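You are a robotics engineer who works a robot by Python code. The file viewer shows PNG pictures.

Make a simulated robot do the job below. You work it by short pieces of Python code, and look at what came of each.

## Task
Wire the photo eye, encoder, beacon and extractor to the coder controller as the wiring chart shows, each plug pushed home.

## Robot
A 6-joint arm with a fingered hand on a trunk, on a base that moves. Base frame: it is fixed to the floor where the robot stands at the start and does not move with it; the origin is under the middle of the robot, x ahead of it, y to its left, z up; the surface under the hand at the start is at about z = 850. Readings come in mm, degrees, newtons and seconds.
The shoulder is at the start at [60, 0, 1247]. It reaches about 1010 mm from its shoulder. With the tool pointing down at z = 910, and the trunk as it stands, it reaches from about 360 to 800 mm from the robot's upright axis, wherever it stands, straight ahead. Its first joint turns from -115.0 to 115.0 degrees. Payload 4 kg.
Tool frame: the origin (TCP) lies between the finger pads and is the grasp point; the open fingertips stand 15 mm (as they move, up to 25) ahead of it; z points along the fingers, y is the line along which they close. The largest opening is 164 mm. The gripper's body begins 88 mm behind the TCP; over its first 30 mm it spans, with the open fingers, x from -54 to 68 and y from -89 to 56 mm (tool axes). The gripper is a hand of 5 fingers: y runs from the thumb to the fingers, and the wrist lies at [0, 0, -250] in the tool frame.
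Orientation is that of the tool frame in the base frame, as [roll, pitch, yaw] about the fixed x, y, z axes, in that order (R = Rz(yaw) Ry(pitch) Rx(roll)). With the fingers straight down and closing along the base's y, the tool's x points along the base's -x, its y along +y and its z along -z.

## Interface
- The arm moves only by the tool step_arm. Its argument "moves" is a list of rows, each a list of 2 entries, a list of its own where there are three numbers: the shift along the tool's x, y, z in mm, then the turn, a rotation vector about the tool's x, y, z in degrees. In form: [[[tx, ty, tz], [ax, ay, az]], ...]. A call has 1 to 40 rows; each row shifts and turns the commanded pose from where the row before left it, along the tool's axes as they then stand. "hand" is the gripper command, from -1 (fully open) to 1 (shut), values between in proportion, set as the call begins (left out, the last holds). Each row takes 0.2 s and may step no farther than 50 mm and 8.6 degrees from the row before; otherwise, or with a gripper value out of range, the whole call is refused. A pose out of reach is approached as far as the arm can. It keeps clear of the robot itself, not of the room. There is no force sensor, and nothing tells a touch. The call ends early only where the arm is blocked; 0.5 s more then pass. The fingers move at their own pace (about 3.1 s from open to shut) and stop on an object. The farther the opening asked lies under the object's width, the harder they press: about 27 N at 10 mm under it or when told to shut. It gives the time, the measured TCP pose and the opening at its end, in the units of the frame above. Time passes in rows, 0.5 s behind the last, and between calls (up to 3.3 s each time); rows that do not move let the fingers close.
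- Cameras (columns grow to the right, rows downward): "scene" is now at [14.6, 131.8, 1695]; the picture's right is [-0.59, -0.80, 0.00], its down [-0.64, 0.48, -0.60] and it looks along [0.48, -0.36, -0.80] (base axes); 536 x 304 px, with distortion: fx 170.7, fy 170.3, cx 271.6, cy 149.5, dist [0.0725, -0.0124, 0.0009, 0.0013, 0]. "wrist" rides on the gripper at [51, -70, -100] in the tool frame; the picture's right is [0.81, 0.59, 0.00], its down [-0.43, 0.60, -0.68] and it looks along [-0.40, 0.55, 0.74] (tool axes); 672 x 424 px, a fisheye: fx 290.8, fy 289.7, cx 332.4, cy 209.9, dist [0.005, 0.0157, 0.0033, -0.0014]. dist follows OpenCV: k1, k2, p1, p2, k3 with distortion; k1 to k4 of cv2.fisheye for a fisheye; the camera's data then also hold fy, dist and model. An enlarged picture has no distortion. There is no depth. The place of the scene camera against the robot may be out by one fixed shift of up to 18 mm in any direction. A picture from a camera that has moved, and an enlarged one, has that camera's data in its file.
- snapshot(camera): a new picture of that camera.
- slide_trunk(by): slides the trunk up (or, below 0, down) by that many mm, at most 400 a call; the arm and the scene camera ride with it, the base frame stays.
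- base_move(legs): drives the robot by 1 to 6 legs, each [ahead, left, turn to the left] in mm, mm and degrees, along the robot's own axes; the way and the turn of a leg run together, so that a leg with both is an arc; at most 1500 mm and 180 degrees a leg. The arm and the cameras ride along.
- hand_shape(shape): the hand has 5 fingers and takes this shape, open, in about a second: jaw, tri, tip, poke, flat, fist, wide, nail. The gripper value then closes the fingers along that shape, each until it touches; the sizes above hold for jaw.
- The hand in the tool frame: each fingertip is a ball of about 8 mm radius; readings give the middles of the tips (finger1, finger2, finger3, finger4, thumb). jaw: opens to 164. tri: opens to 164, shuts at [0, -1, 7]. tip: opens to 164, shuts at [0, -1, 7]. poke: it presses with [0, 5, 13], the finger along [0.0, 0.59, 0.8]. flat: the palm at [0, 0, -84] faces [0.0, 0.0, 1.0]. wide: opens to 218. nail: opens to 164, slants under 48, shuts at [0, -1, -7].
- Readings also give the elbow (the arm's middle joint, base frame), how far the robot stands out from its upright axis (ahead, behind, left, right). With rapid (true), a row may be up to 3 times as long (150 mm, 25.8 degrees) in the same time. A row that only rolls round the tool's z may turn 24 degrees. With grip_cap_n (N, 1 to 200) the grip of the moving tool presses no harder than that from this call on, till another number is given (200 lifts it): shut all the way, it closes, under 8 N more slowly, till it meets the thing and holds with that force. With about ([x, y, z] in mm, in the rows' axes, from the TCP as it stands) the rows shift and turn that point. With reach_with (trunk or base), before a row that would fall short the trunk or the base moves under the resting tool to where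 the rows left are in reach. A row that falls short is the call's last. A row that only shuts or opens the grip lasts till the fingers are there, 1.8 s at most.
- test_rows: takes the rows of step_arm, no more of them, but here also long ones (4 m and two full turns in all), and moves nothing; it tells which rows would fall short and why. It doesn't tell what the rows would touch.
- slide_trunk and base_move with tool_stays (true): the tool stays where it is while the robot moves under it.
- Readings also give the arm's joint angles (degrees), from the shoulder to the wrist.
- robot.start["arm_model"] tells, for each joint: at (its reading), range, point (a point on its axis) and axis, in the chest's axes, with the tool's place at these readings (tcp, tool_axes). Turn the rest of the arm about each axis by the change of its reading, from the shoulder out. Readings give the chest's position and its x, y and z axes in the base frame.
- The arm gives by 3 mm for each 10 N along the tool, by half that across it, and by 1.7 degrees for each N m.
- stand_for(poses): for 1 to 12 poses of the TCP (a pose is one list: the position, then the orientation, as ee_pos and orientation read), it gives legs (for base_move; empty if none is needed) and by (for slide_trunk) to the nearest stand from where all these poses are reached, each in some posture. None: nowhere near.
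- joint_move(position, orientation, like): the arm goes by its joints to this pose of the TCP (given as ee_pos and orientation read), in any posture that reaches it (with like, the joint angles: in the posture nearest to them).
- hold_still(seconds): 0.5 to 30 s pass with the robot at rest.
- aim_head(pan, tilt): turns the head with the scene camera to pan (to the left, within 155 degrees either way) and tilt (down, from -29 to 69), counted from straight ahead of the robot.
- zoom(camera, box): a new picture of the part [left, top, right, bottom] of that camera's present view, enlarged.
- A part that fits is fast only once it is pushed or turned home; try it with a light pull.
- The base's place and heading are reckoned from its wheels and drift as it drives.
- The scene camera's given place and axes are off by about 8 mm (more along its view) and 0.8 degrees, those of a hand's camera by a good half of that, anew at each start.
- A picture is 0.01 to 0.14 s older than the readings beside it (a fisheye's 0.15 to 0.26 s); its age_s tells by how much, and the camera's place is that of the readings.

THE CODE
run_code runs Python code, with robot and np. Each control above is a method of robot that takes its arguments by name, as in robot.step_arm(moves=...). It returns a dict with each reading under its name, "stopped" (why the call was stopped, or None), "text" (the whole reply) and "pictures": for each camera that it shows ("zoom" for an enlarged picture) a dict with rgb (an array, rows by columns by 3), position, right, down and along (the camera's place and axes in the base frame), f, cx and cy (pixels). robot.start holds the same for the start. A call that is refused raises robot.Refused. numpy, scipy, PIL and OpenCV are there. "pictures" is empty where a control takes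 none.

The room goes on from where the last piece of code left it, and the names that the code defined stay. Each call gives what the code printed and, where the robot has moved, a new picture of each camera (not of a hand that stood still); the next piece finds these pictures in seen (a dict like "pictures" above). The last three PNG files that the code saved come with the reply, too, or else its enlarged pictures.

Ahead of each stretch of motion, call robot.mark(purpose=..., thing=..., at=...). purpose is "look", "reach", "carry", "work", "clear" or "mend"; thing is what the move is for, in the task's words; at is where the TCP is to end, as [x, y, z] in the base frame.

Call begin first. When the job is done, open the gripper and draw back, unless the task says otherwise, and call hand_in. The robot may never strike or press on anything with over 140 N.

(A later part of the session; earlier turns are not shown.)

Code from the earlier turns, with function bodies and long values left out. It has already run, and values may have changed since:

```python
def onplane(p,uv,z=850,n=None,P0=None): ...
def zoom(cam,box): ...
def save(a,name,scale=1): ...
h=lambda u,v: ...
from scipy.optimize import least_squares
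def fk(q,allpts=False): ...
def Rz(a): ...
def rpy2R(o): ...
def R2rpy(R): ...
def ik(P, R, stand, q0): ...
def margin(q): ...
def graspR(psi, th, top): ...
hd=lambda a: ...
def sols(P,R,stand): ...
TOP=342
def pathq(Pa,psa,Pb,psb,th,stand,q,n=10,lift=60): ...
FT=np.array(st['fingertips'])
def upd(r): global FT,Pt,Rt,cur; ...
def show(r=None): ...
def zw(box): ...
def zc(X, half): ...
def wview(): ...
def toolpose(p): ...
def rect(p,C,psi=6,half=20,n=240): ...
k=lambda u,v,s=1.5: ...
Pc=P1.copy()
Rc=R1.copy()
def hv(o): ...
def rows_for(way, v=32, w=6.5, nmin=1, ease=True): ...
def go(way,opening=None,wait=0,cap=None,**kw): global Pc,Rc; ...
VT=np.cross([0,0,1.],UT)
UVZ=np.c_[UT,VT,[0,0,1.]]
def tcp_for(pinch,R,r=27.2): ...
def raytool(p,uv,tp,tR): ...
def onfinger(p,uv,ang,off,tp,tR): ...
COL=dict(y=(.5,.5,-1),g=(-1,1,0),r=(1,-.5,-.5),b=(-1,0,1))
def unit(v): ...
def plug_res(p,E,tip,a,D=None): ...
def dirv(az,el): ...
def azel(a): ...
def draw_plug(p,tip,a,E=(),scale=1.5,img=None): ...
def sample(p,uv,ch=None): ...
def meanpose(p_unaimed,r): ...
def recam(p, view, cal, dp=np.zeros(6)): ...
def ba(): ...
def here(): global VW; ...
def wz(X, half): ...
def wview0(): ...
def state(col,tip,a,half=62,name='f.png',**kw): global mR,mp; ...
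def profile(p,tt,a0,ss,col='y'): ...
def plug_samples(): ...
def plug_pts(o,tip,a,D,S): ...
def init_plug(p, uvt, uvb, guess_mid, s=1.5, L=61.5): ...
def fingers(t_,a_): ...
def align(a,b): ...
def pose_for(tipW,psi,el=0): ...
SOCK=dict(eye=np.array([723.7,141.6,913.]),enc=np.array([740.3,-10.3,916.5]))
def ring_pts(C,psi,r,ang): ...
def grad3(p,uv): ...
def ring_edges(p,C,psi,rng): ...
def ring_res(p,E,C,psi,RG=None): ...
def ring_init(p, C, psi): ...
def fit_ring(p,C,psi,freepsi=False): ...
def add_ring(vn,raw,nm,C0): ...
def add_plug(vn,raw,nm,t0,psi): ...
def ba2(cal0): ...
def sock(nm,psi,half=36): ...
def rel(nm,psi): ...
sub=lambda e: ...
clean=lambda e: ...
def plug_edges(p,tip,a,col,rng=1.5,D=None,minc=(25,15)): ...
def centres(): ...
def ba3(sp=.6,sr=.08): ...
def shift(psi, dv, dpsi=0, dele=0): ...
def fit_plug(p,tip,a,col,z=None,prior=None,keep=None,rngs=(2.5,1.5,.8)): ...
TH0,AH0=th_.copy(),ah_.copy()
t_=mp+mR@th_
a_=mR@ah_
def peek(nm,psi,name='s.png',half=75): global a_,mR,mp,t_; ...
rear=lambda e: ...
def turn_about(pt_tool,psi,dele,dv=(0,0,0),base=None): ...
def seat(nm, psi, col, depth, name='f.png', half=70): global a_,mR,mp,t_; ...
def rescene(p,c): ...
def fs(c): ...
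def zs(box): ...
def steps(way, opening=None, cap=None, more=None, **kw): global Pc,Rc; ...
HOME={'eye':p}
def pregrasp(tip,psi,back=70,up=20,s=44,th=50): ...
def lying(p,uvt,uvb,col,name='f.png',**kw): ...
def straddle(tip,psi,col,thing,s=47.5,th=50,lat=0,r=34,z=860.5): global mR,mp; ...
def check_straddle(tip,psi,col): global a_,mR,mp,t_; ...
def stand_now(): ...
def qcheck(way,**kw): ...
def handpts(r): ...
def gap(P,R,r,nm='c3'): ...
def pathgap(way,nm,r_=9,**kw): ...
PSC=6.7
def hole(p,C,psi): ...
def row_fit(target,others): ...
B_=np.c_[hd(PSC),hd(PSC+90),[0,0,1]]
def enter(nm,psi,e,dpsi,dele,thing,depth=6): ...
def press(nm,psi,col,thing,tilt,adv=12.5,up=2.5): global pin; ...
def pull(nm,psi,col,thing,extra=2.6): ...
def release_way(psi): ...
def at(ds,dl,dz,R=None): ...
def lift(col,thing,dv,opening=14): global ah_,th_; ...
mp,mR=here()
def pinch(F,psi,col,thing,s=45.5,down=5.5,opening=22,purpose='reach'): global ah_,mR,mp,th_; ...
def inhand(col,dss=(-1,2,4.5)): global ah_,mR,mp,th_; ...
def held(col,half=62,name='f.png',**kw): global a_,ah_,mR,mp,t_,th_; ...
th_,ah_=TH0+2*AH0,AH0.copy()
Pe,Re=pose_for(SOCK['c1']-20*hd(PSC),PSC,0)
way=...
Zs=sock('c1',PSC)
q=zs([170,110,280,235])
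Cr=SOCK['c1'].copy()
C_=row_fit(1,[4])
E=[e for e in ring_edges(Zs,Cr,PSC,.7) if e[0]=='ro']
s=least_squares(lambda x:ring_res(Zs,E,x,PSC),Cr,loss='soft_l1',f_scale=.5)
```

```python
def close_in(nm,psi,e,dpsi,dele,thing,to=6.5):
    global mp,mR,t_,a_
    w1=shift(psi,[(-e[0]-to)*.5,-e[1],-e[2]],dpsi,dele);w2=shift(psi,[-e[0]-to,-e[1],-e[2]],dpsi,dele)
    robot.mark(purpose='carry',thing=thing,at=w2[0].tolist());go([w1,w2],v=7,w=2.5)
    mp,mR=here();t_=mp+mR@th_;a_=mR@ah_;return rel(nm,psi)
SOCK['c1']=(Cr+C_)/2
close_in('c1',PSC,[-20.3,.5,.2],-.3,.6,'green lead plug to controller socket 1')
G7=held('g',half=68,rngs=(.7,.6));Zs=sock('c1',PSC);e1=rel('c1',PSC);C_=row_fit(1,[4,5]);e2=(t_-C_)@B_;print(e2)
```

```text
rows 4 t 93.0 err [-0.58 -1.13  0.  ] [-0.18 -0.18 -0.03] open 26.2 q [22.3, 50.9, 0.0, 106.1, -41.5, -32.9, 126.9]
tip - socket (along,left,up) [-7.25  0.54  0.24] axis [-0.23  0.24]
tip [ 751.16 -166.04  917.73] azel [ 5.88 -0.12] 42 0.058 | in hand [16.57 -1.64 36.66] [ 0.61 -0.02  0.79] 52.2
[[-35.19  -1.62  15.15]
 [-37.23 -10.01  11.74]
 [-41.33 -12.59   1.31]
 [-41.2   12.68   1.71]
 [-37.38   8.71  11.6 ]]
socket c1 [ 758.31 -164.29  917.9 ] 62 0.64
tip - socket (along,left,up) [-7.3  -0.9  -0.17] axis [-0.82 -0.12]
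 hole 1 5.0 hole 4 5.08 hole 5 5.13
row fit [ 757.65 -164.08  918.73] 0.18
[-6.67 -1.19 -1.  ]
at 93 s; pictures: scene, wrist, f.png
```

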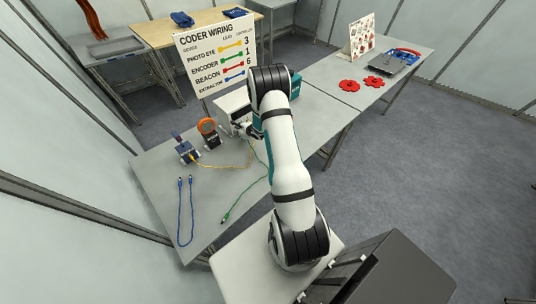

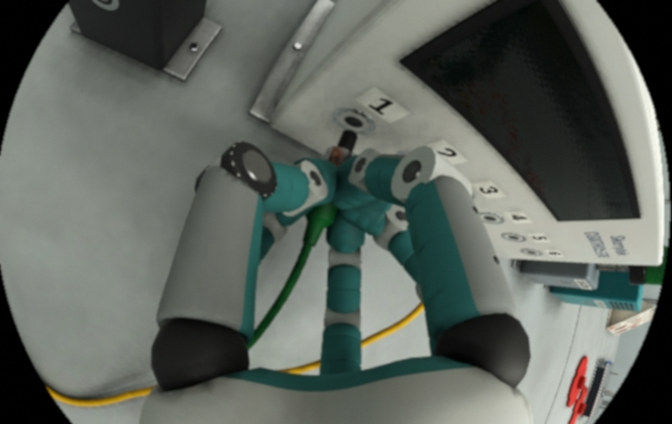

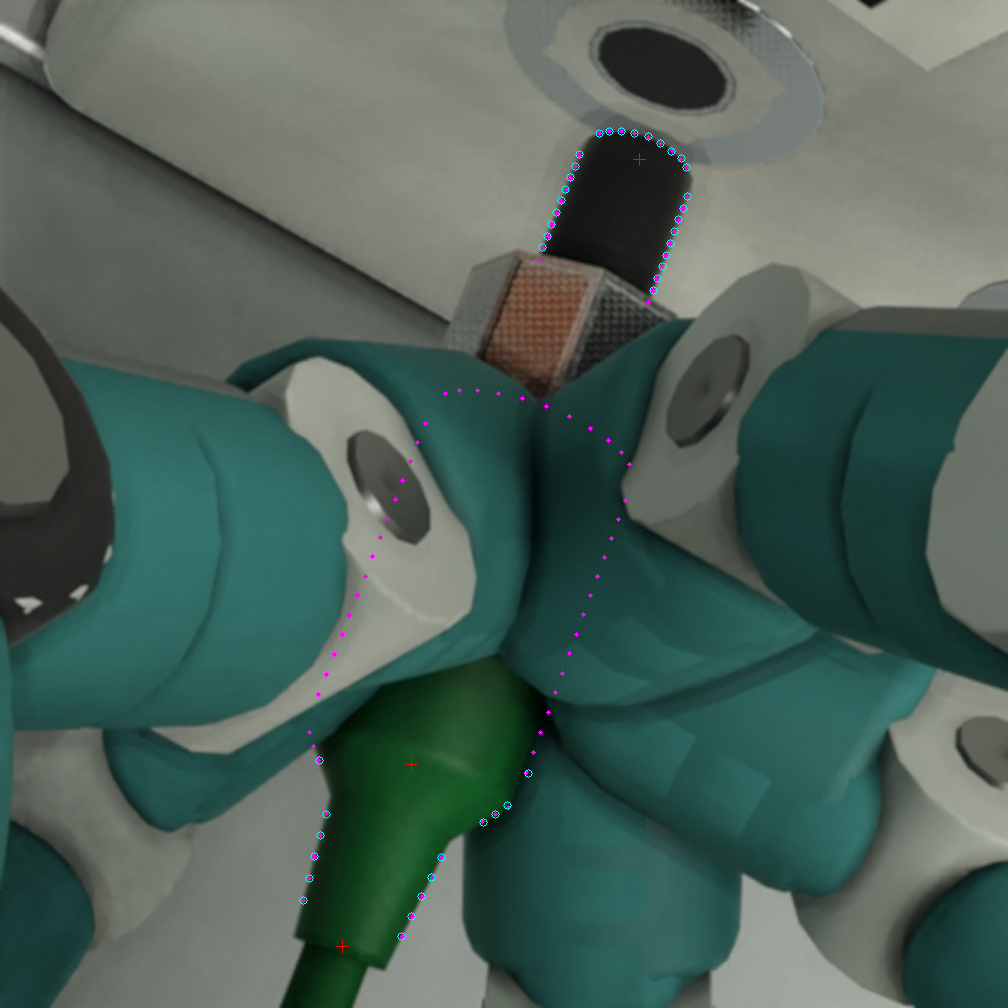

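```python
H1=enter('c1',PSC,[-7,-1.05,-0.5],.4,0,'push green plug into controller socket 1')
```

```text
rows 7 t 94.9 err [-1.71 -1.72 -0.8 ] [-0.16  0.03 -0.01] open 26.5 q [21.7, 51.8, 0.0, 103.8, -43.0, -31.6, 128.8]
[[  6.99   0.17  -2.3 ]
 [  3.07   8.99   0.2 ]
 [ -7.66  11.6    3.4 ]
 [ -7.44 -13.67   2.9 ]
 [  2.74  -9.73  -0.1 ]]
tip - socket (along,left,up) [ 4.73 -0.19 -0.84] axis [-0.36 -0.36]
at 95 s; pictures: scene, wrist, s.png
```

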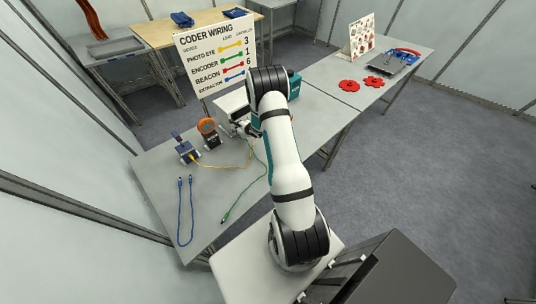

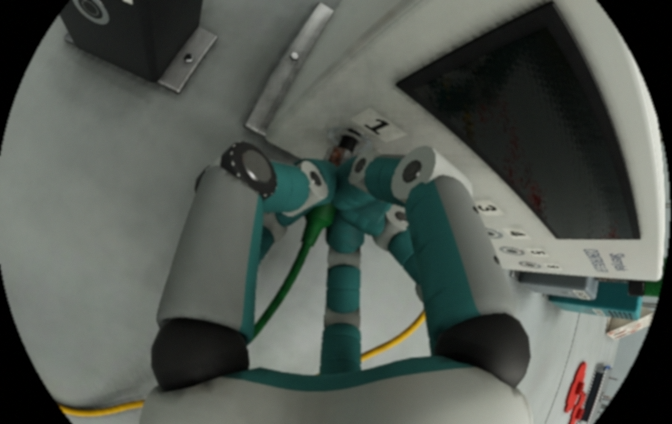

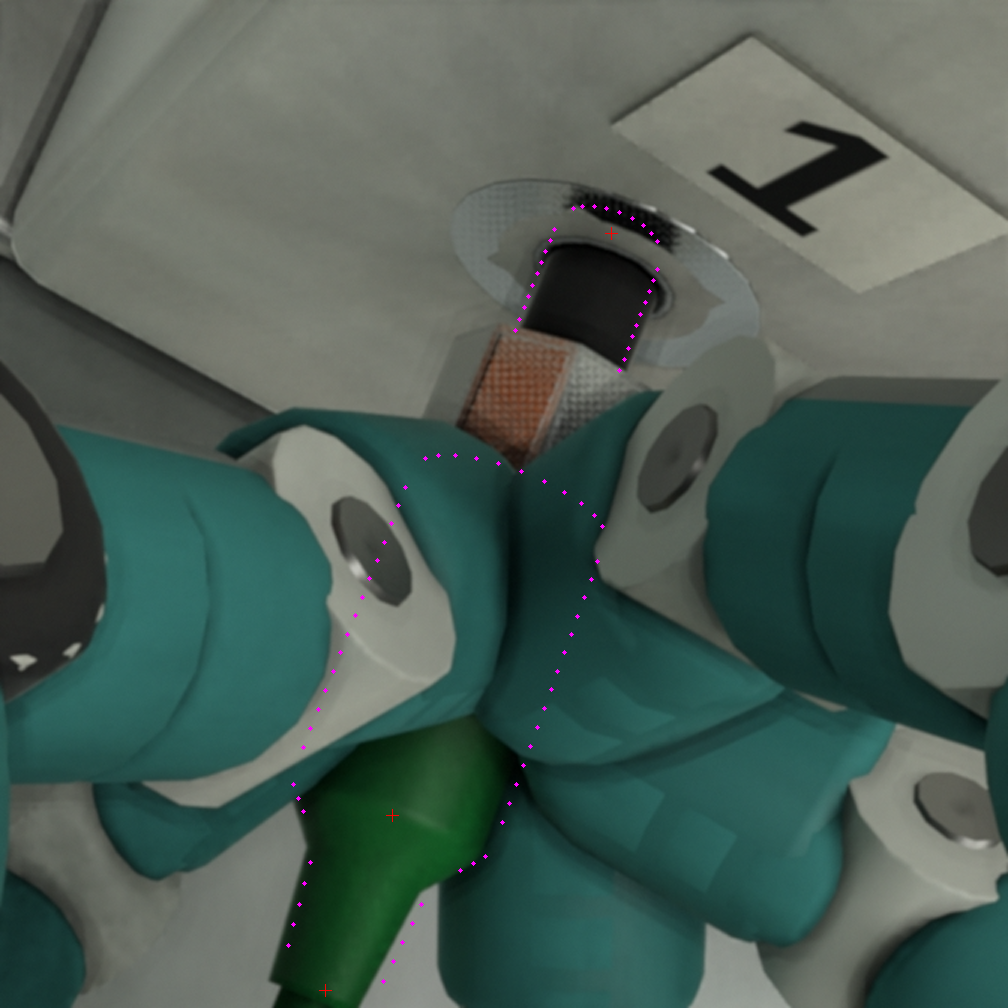

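```python
H3,e=press('c1',PSC,'g','push green plug home in controller socket 1',6);save(H3,'s.png',1.2)
if e[0]>10.5: H4,e=pull('c1',PSC,'g','light pull on green plug in controller socket 1')
```

```text
rows 7 t 96.5 err [-10.39  -0.88  -3.68] [ 0.22  0.8  -0.01] open 26.8 q [22.2, 53.9, 0.0, 104.0, -39.1, -38.4, 125.0]
2 0.03 tip - socket (along,left,up) [-2.15  0.03  0.  ] axis [-4.29  0.  ]
[[  6.99   0.17  -2.3 ]
 [  2.35   9.6   -0.9 ]
 [ -7.87  12.58   2.3 ]
 [ -7.44 -13.67   2.9 ]
 [  2.74  -9.73  -0.1 ]] 
 [[-27.33  -1.68  16.06]
 [-28.19 -11.13  11.33]
 [-30.91 -14.18   0.98]
 [-31.53  12.08   1.23]
 [-28.31   8.22  11.38]]
at 97 s; pictures: scene, wrist, f.png, s.png
```

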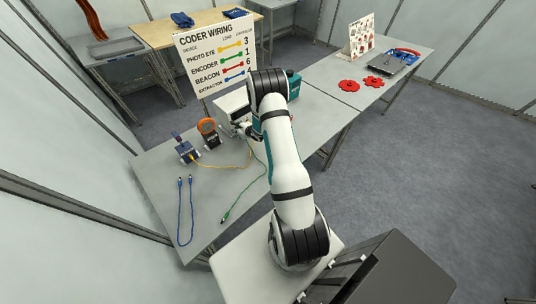

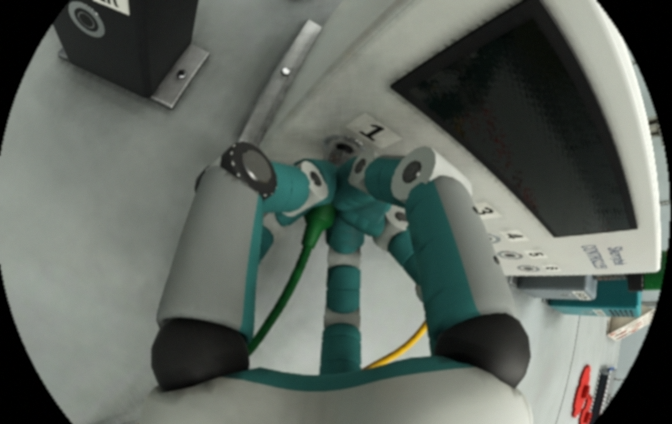

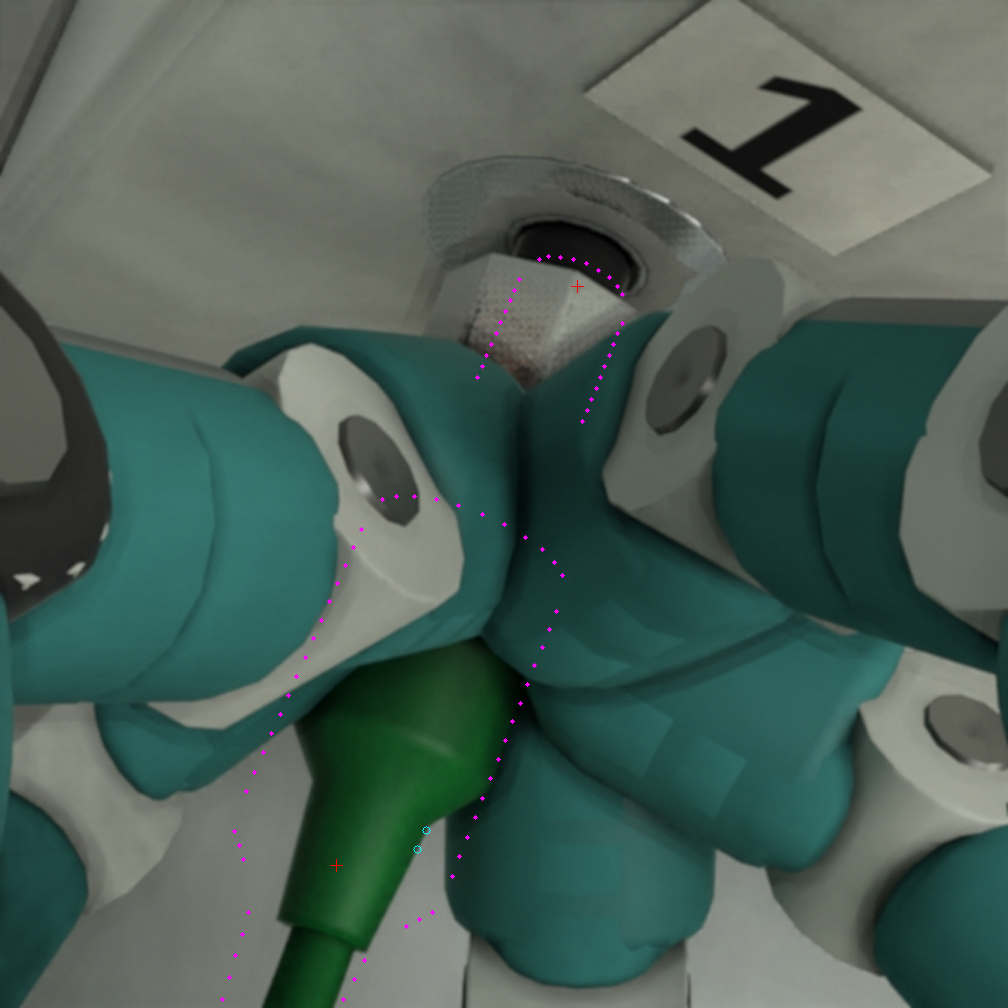

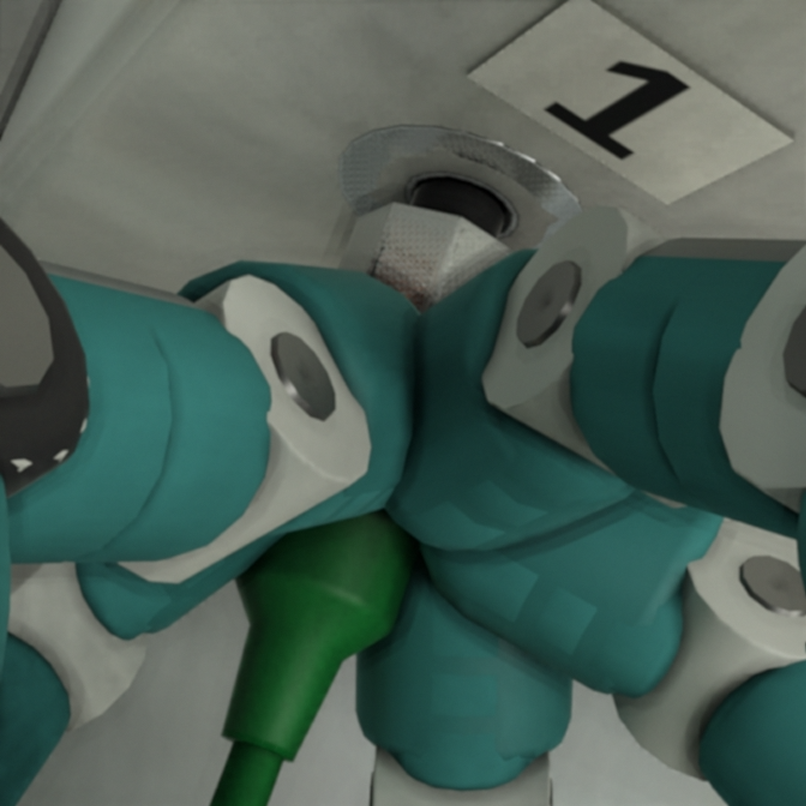

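```python
mp,mR=here();t0=mp+mR@th_;a0=mR@ah_;print('rigid',(t0-SOCK['c1'])@B_,azel(a0))
p=wz(t0-25*a0,70);C=SOCK['c1']
for el0 in (0,5):
    t,a,E,sd=fit_plug(p,C+7.5*hd(PSC),dirv(PSC,el0),'g',keep=lambda e:e[0][0] in('body','cone','rel'),prior=lambda t,a:np.r_[(t-C)@hd(PSC+90)/.7,(t[2]-C[2])/.7]);print((t-C)@B_,azel(a),len(E),sd);print(fingers(t,a))
save(draw_plug(p,t,a,E),'f.png')
Hz=wz(C-3*hd(PSC),30);save(Hz,'s.png',1.5)
q=zs([232,112,272,146]);save(q,'s2.png',2)
```

```text
rigid [8.4  1.44 2.94] (np.float64(6.241145220678533), np.float64(4.9177851649703905))
[-51.93   0.65   0.05] (np.float64(101.92350858509671), np.float64(71.5912752131878)) 10 0.10445322919257459
[[ 14.47 -22.28   7.22]
 [  7.09 -19.87  14.43]
 [ -3.54 -16.69  13.59]
 [  4.91 -20.41 -10.99]
 [ 13.17 -22.95  -3.67]]
[ 7.35  0.49 -0.14] (np.float64(5.091832576574467), np.float64(1.79254714524067)) 13 0.02324053488519679
[[-36.34  -1.13  17.35]
 [-37.79 -10.52  12.66]
 [-40.97 -13.44   2.41]
 [-40.36  12.81   2.64]
 [-37.     8.81  12.68]]
at 97 s; pictures: f.png, s.png, s2.png
```

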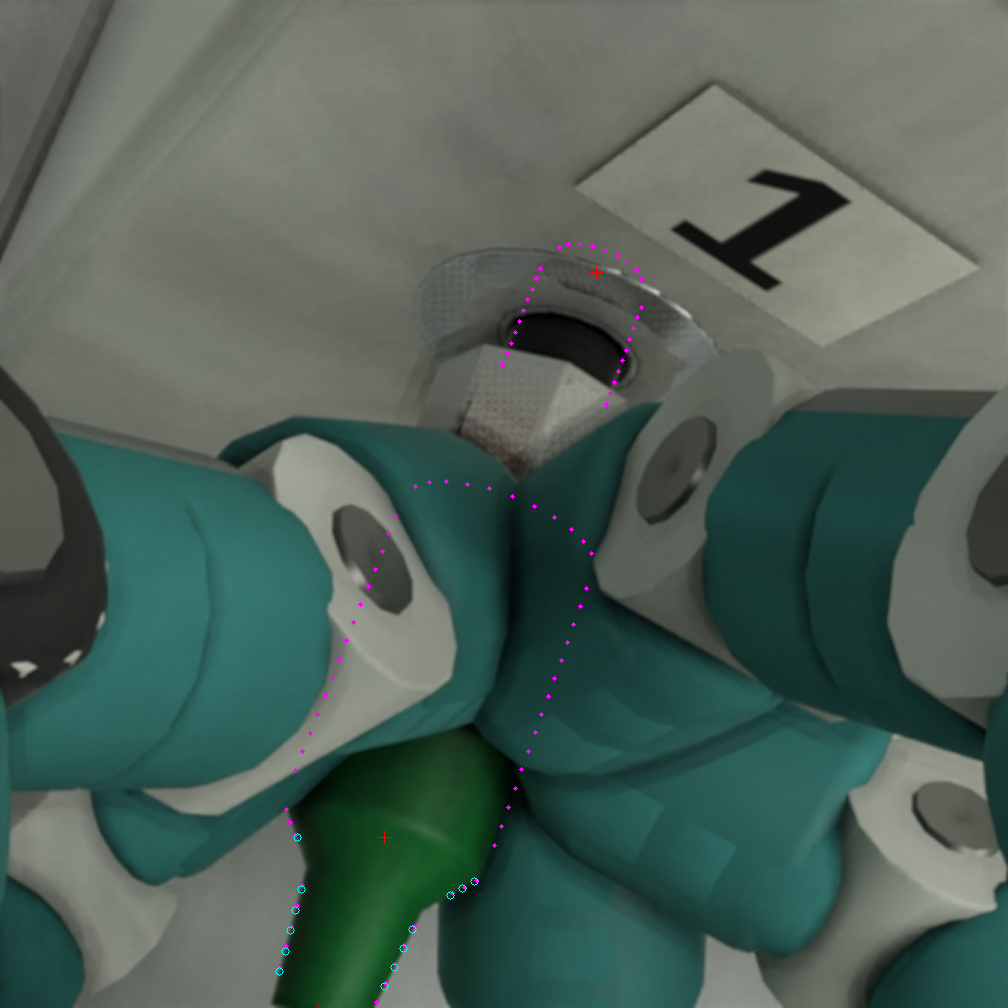

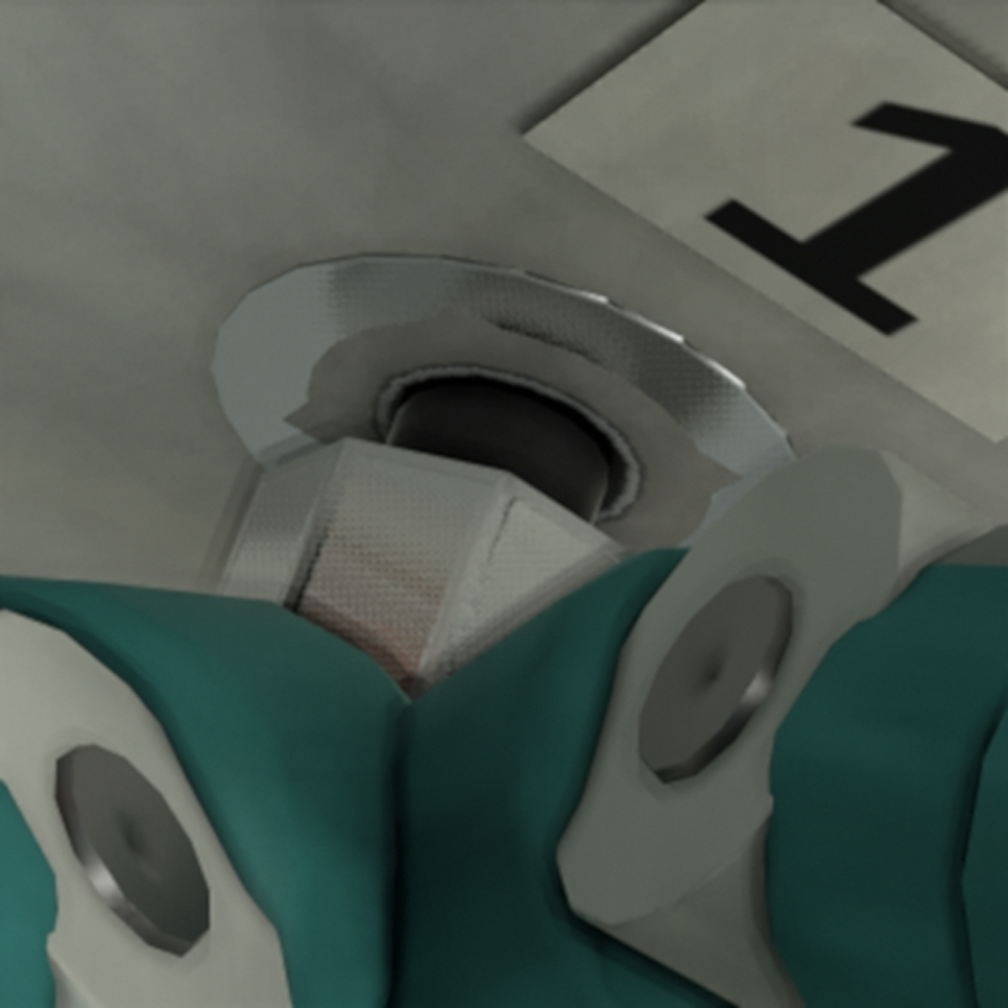

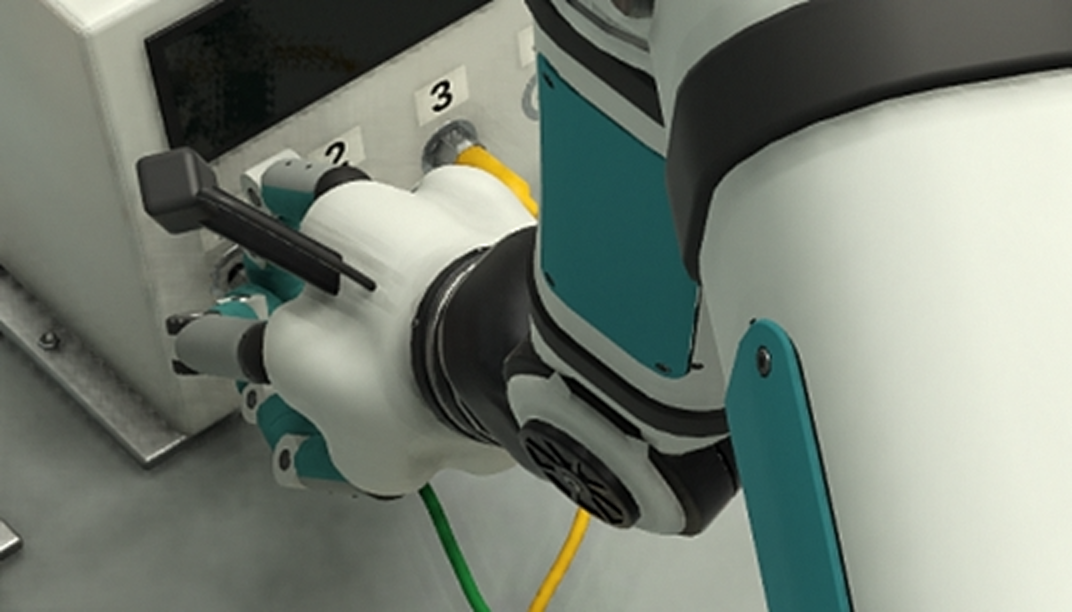

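```python
pin=(FT[2]+FT[3])/2
way=[turn_about(pin,PSC,a,dv) for a,dv in [(-2,(-2.5,-.5,.3)),(-4,(-3,-1,1.)),(-4,(-1,-1,1.8)),(-4,(0,-1,2.2)),(-4,(0,-1,2.2))]]
robot.mark(purpose='work',thing='push green plug home in controller socket 1',at=way[-1][0].tolist())
steps(way)
def seat(nm,psi,col,depth=None,name='f.png',half=74):
    global mp,mR,t_,a_
    mp,mR=here();C=SOCK[nm];p=wz(C-26*hd(psi),half);best=None
    for dp in (7.5,10,12.3):
        t,a,E,sd=fit_plug(p,C+dp*hd(psi),hd(psi),col,keep=lambda e:e[0][0] in('body','cone','rel'),rngs=(1.8,1.2,.8),prior=lambda t,a:np.r_[(t-C)@hd(psi+90)/.7,(t[2]-C[2])/.7,a[2]*30,((t-C)@hd(psi)-dp)/3,a@hd(psi+90)*15])
        sc=len(E)+2*sum(e[0][0]=='cone' for e in E)
        if best is None or sc>best[0]: best=(sc,t,a,E,sd)
    _,t_,a_,E,sd=best
    print(len(E),round(sd,2),end=' ');e=rel(nm,psi);print('rigid depth',((mp+mR@th_-C)@hd(psi)).round(1),'lag',((Pc-mp)@hd(psi)).round(1));print(fingers(t_,a_));save(draw_plug(p,t_,a_,E),name);return p,e
H3,e=seat('c1',PSC,'g')
```

```text
rows 5 t 97.7 err [-5.05  0.15 -3.33] [-0.08  0.58  0.27] open 26.7 q [21.5, 52.5, 0.0, 102.7, -42.5, -32.8, 128.7]
15 0.02 tip - socket (along,left,up) [12.09  0.34  0.2 ] axis [-1.02 -2.  ]
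rigid depth 13.2 lag 6.2
[[-36.5   -1.17  16.97]
 [-38.   -10.6   12.35]
 [-41.19 -13.58   2.12]
 [-40.44  12.67   2.15]
 [-37.11   8.73  12.22]]
at 98 s; pictures: scene, wrist, f.png
```

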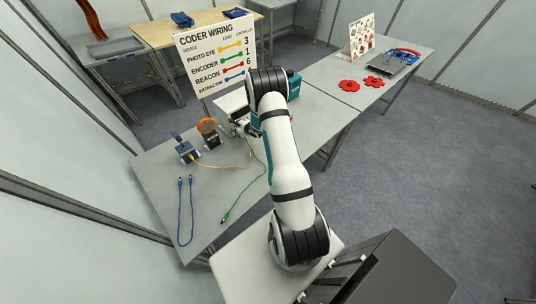

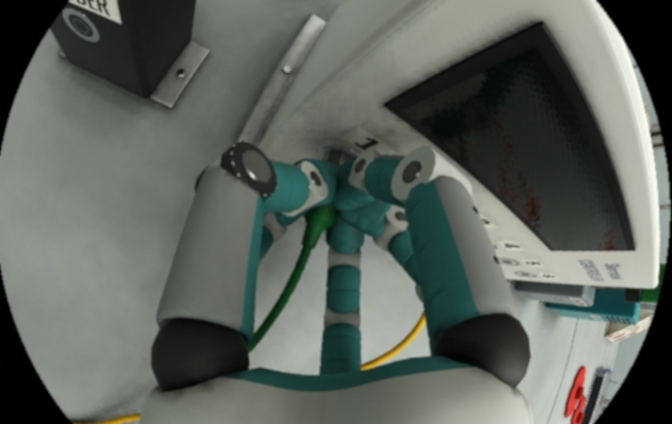

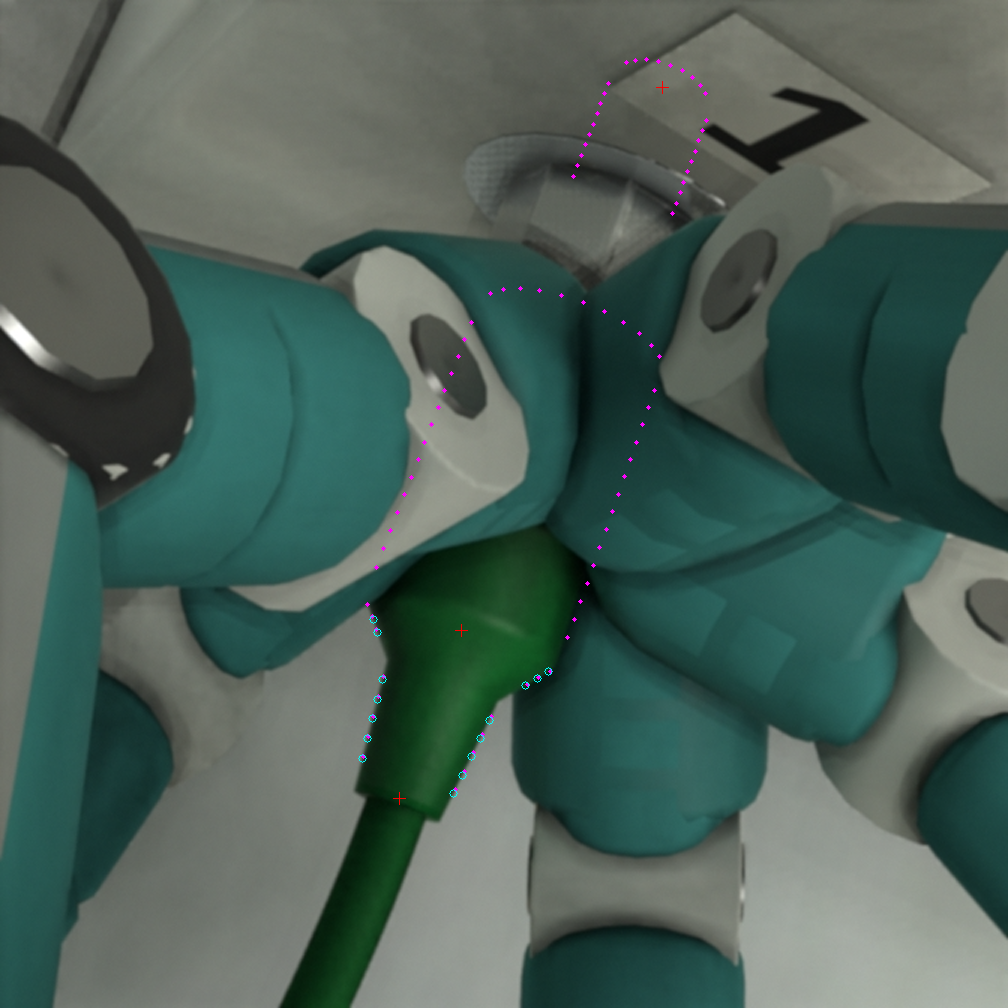

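```python
H4,e=pull('c1',PSC,'g','light pull on green plug in controller socket 1')
qg=zs([208,204,240,232]);save(qg,'s.png',2)
```

```text
rows 3 t 98.5 err [ 1.97  1.27 -1.35] [-0.1   0.05  0.3 ] open 26.7 q [21.8, 52.5, 0.0, 103.3, -41.9, -33.8, 127.7]
17 0.08 tip - socket (along,left,up) [12.27  0.64  0.23] axis [-1.3  -1.81]
rigid depth 13.2 lag -2.5
[[-36.74  -1.42  15.99]
 [-36.93 -10.97  11.39]
 [-41.27 -13.87   1.13]
 [-40.66  12.39   1.13]
 [-37.37   8.47  11.23]]
at 99 s; pictures: scene, wrist, f.png, s.png
```

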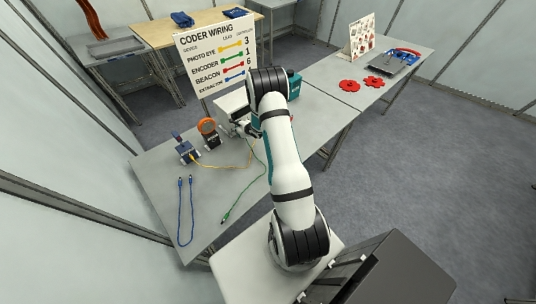

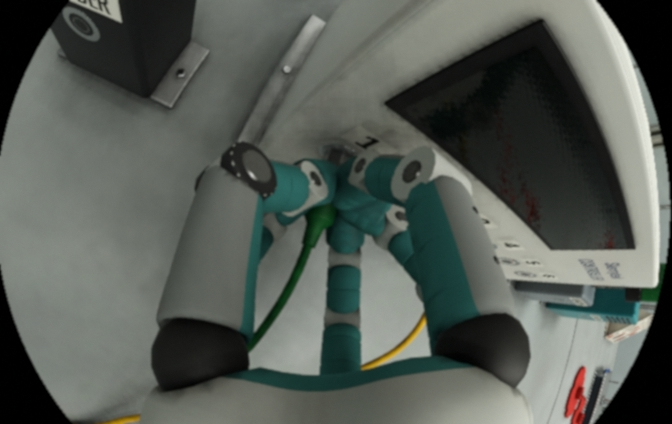

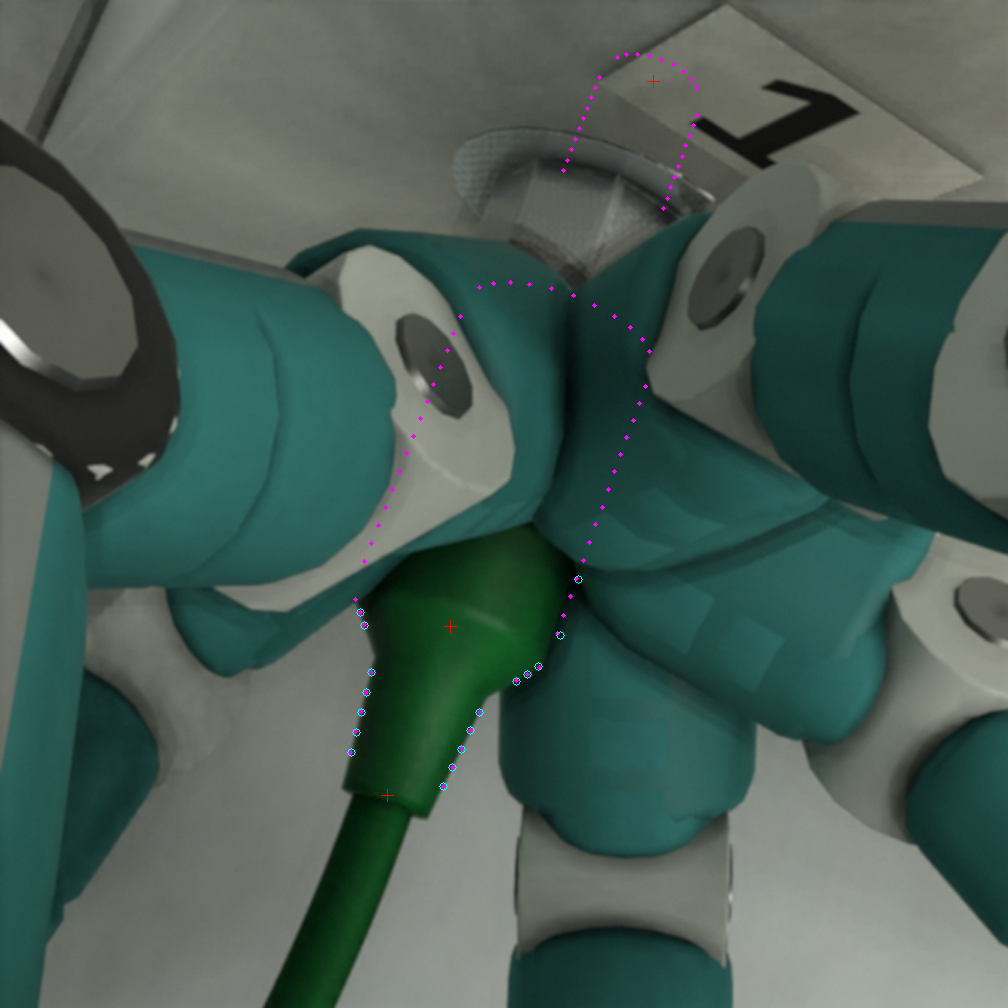

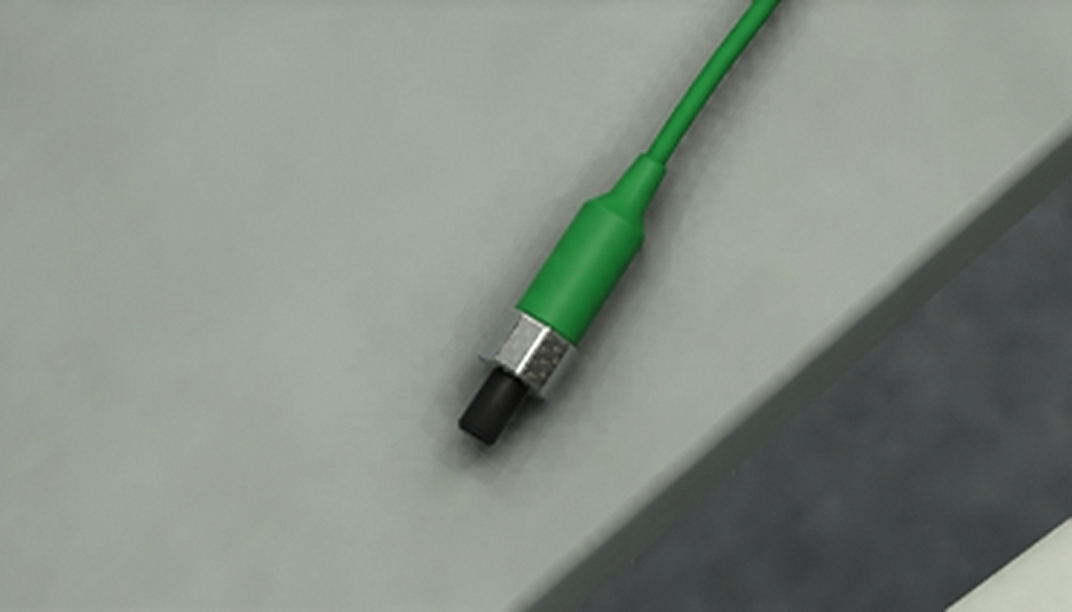

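```python
gt,gb=onplane(qg,h(477,434),857.3),onplane(qg,h(652,160),857.3);pg=azel(unit(gt-gb))[0];print(gt,gb,pg,np.linalg.norm(gt-gb))
def release_way(psi,T=10):
    pin=(FT[2]+FT[3])/2
    return [turn_about(pin,psi,a*T,dv) for a,dv in [(.35,(1,0,5)),(.7,(-1,0,10)),(1,(-6,0,14)),(1,(-16,0,20)),(.75,(-32,0,34)),(.4,(-52,0,54))]]
way=release_way(PSC)
robot.mark(purpose='clear',thing='green plug in controller socket 1',at=way[-1][0].tolist())
r=steps(way,opening=52)
mp,mR=here();HOME['c1']=wz(SOCK['c1']-20*hd(PSC),45);save(HOME['c1'],'s2.png',1)
Pa,Ra=pregrasp(gt,pg,back=16,up=16,s=46)
way=[(np.array([545,-70,995.]),graspR(55,52,TOP)),(Pa+[35,-45,45],graspR(pg-14,50,TOP)),(Pa,Ra)]
Q=qcheck(way,v=40,w=7.8)
robot.mark(purpose='reach',thing='second green lead plug',at=Pa.tolist())
r=go(way,v=40,w=7.8)
D2,F=check_straddle(gt,pg,'g');print(mp-Pc)
```

```text
[319.78 165.81 857.3 ] [348.06 110.49 857.3 ] 117.07529441561724 62.124571682313274
rows 6 t 100.8 err [-0.84 -0.2   1.6 ] [-0.02 -0.09  0.13] open 52.4 q [25.7, 42.3, 0.0, 116.3, -42.4, -40.7, 125.0]
q min [   7.   36.  116. -129.  -59.  116.] max [ 32.  45. 129. -46. -41. 137.] step [ 5.  3.  2. 11.  2.  3.]
rows 17 t 104.7 err [-0.59 -0.81 -3.25] [-0.06 -0.08  0.26] open 52.9 q [7.3, 45.1, 0.0, 127.5, -129.0, -54.2, 115.4]
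fit [320.04 165.67 855.96] [116.33  -1.72] 76 0.11
[[ 33.24  -0.03   5.3 ]
 [  9.73  31.87   6.1 ]
 [-27.24  19.43   5.7 ]
 [-26.21 -20.29   5.8 ]
 [  9.72 -31.86   6.  ]] 
pair along,left,up [-59.77 -18.94  27.24] [-59.72  20.79  27.92]
[-0.89 -0.8  -3.42]
at 105 s; pictures: scene, wrist, s2.png, f.png
```

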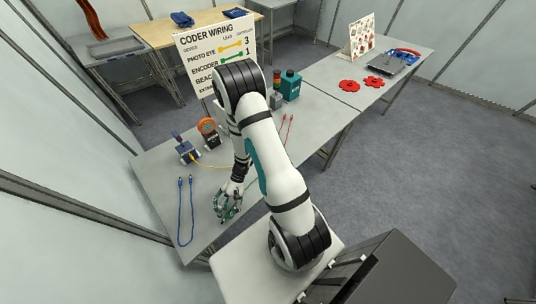

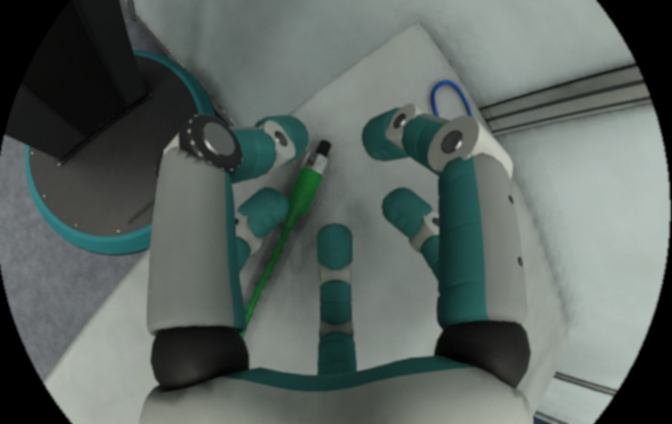

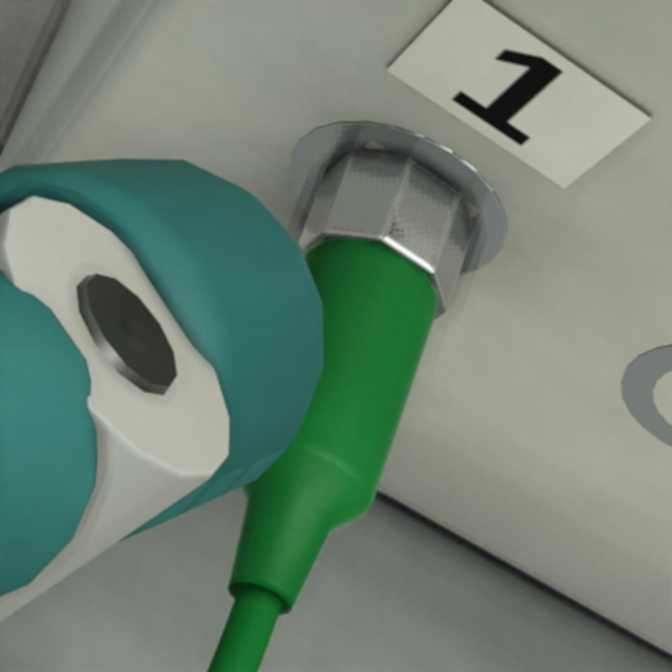

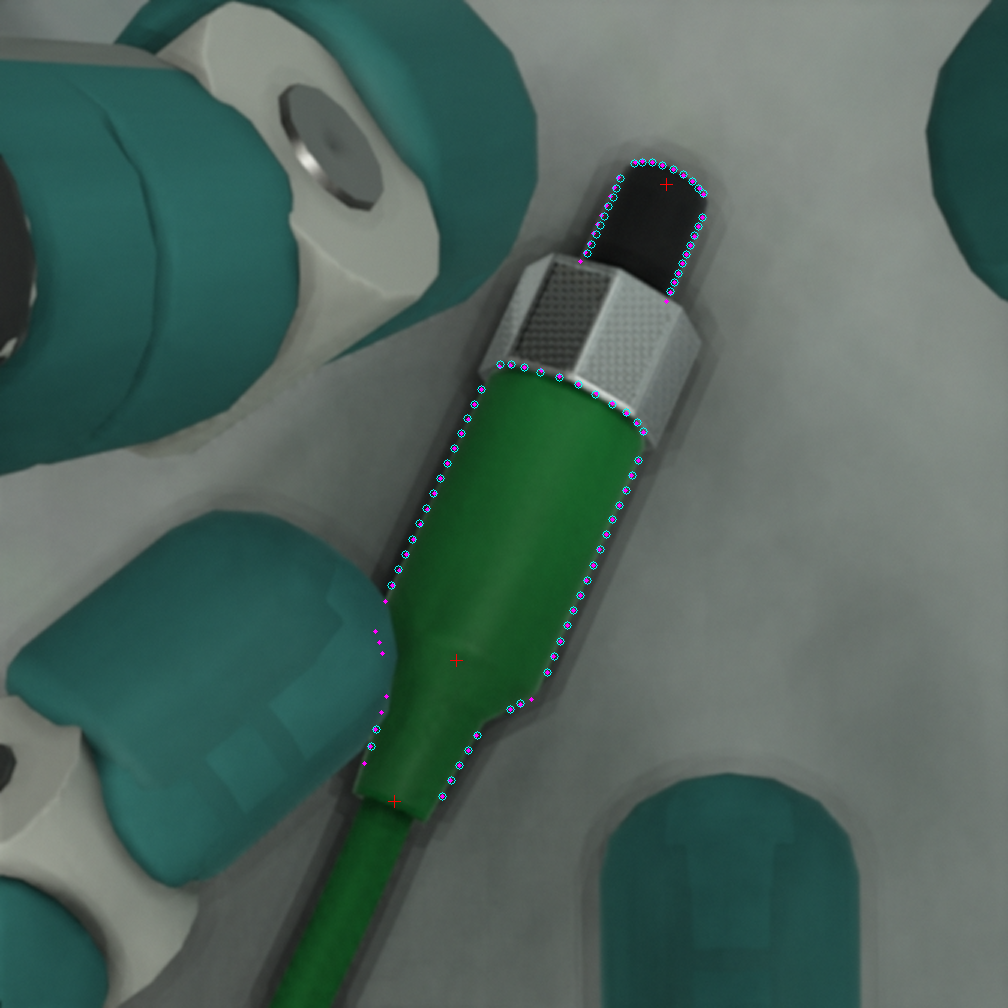

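```python
def setdown(tip,psi,col,thing,zc=857.2,purpose='reach',s=46):
    Rg=graspR(psi,50,TOP);err=(mp-Pc)*.6;Pg=tcp_for(np.array([tip[0],tip[1],zc])-s*hd(psi),Rg,r=34)-err
    robot.mark(purpose=purpose,thing=thing,at=Pg.tolist())
    go([(Pg+[0,0,7]-2*hd(psi),Rg),(Pg,Rg)],v=9,w=4.5)
    D,F=check_straddle(tip,psi,col);F=fingers(t_,hd(azel(a_)[0]));m=(F[2]+F[3])/2;u=(FT@UVZ)[2:4,0].mean();print('pair',m,'u',u.round(1),'z',(t_[2]+m[2]).round(1));return F,m,u
tip=t_.copy();psi=116.6
F,m,u=setdown(tip,psi,'g','second green lead plug')
if abs(m[1])<3 and abs(m[0]+46)<4 and t_[2]+m[2]<860:
    G5=pinch(F,psi,'g','second green lead plug')
```

```text
rows 6 t 107.0 err [ 0.64  0.16 -1.22] [-0.26  0.06  0.18] open 52.9 q [5.6, 49.5, 0.0, 126.2, -125.3, -52.2, 112.6]
fit [319.47 164.67 856.56] [115.6   -1.84] 81 0.083
[[ 33.24  -0.03   5.3 ]
 [  9.73  31.87   6.1 ]
 [-26.42  19.17   6.2 ]
 [-26.21 -20.29   5.8 ]
 [  9.72 -31.86   6.  ]] 
pair along,left,up [-45.11 -21.27   1.65] [-46.11  18.18   2.13]
pair [-45.53  -1.55   3.35] u -26.3 z 859.9
[-1.19 -0.57 -5.5 ]
rows 4 t 108.3 err [ 0.43 -0.67 -1.12] [-0.26  0.06  0.18] open 32.9 q [5.7, 50.5, 0.0, 125.8, -125.0, -51.8, 112.0]
[[  7.68  -0.66  -3.2 ]
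 [  3.73   8.57  -1.3 ]
 [ -7.4   12.42   1.1 ]
 [ -8.58 -14.36   1.1 ]
 [  3.94 -10.18  -0.8 ]]
rows 2 t 108.9 err [ 0.83  1.43 -0.82] [-0.26  0.06  0.18] open 31.8 q [5.6, 49.9, 0.0, 126.2, -125.1, -52.0, 112.3]
[[  7.68  -0.66  -3.2 ]
 [  3.73   8.57  -1.3 ]
 [ -7.4   12.42   1.1 ]
 [ -8.58 -14.36   1.1 ]
 [  3.94 -10.18  -0.8 ]]
at 109 s; pictures: scene, wrist, f.png, s.png
```

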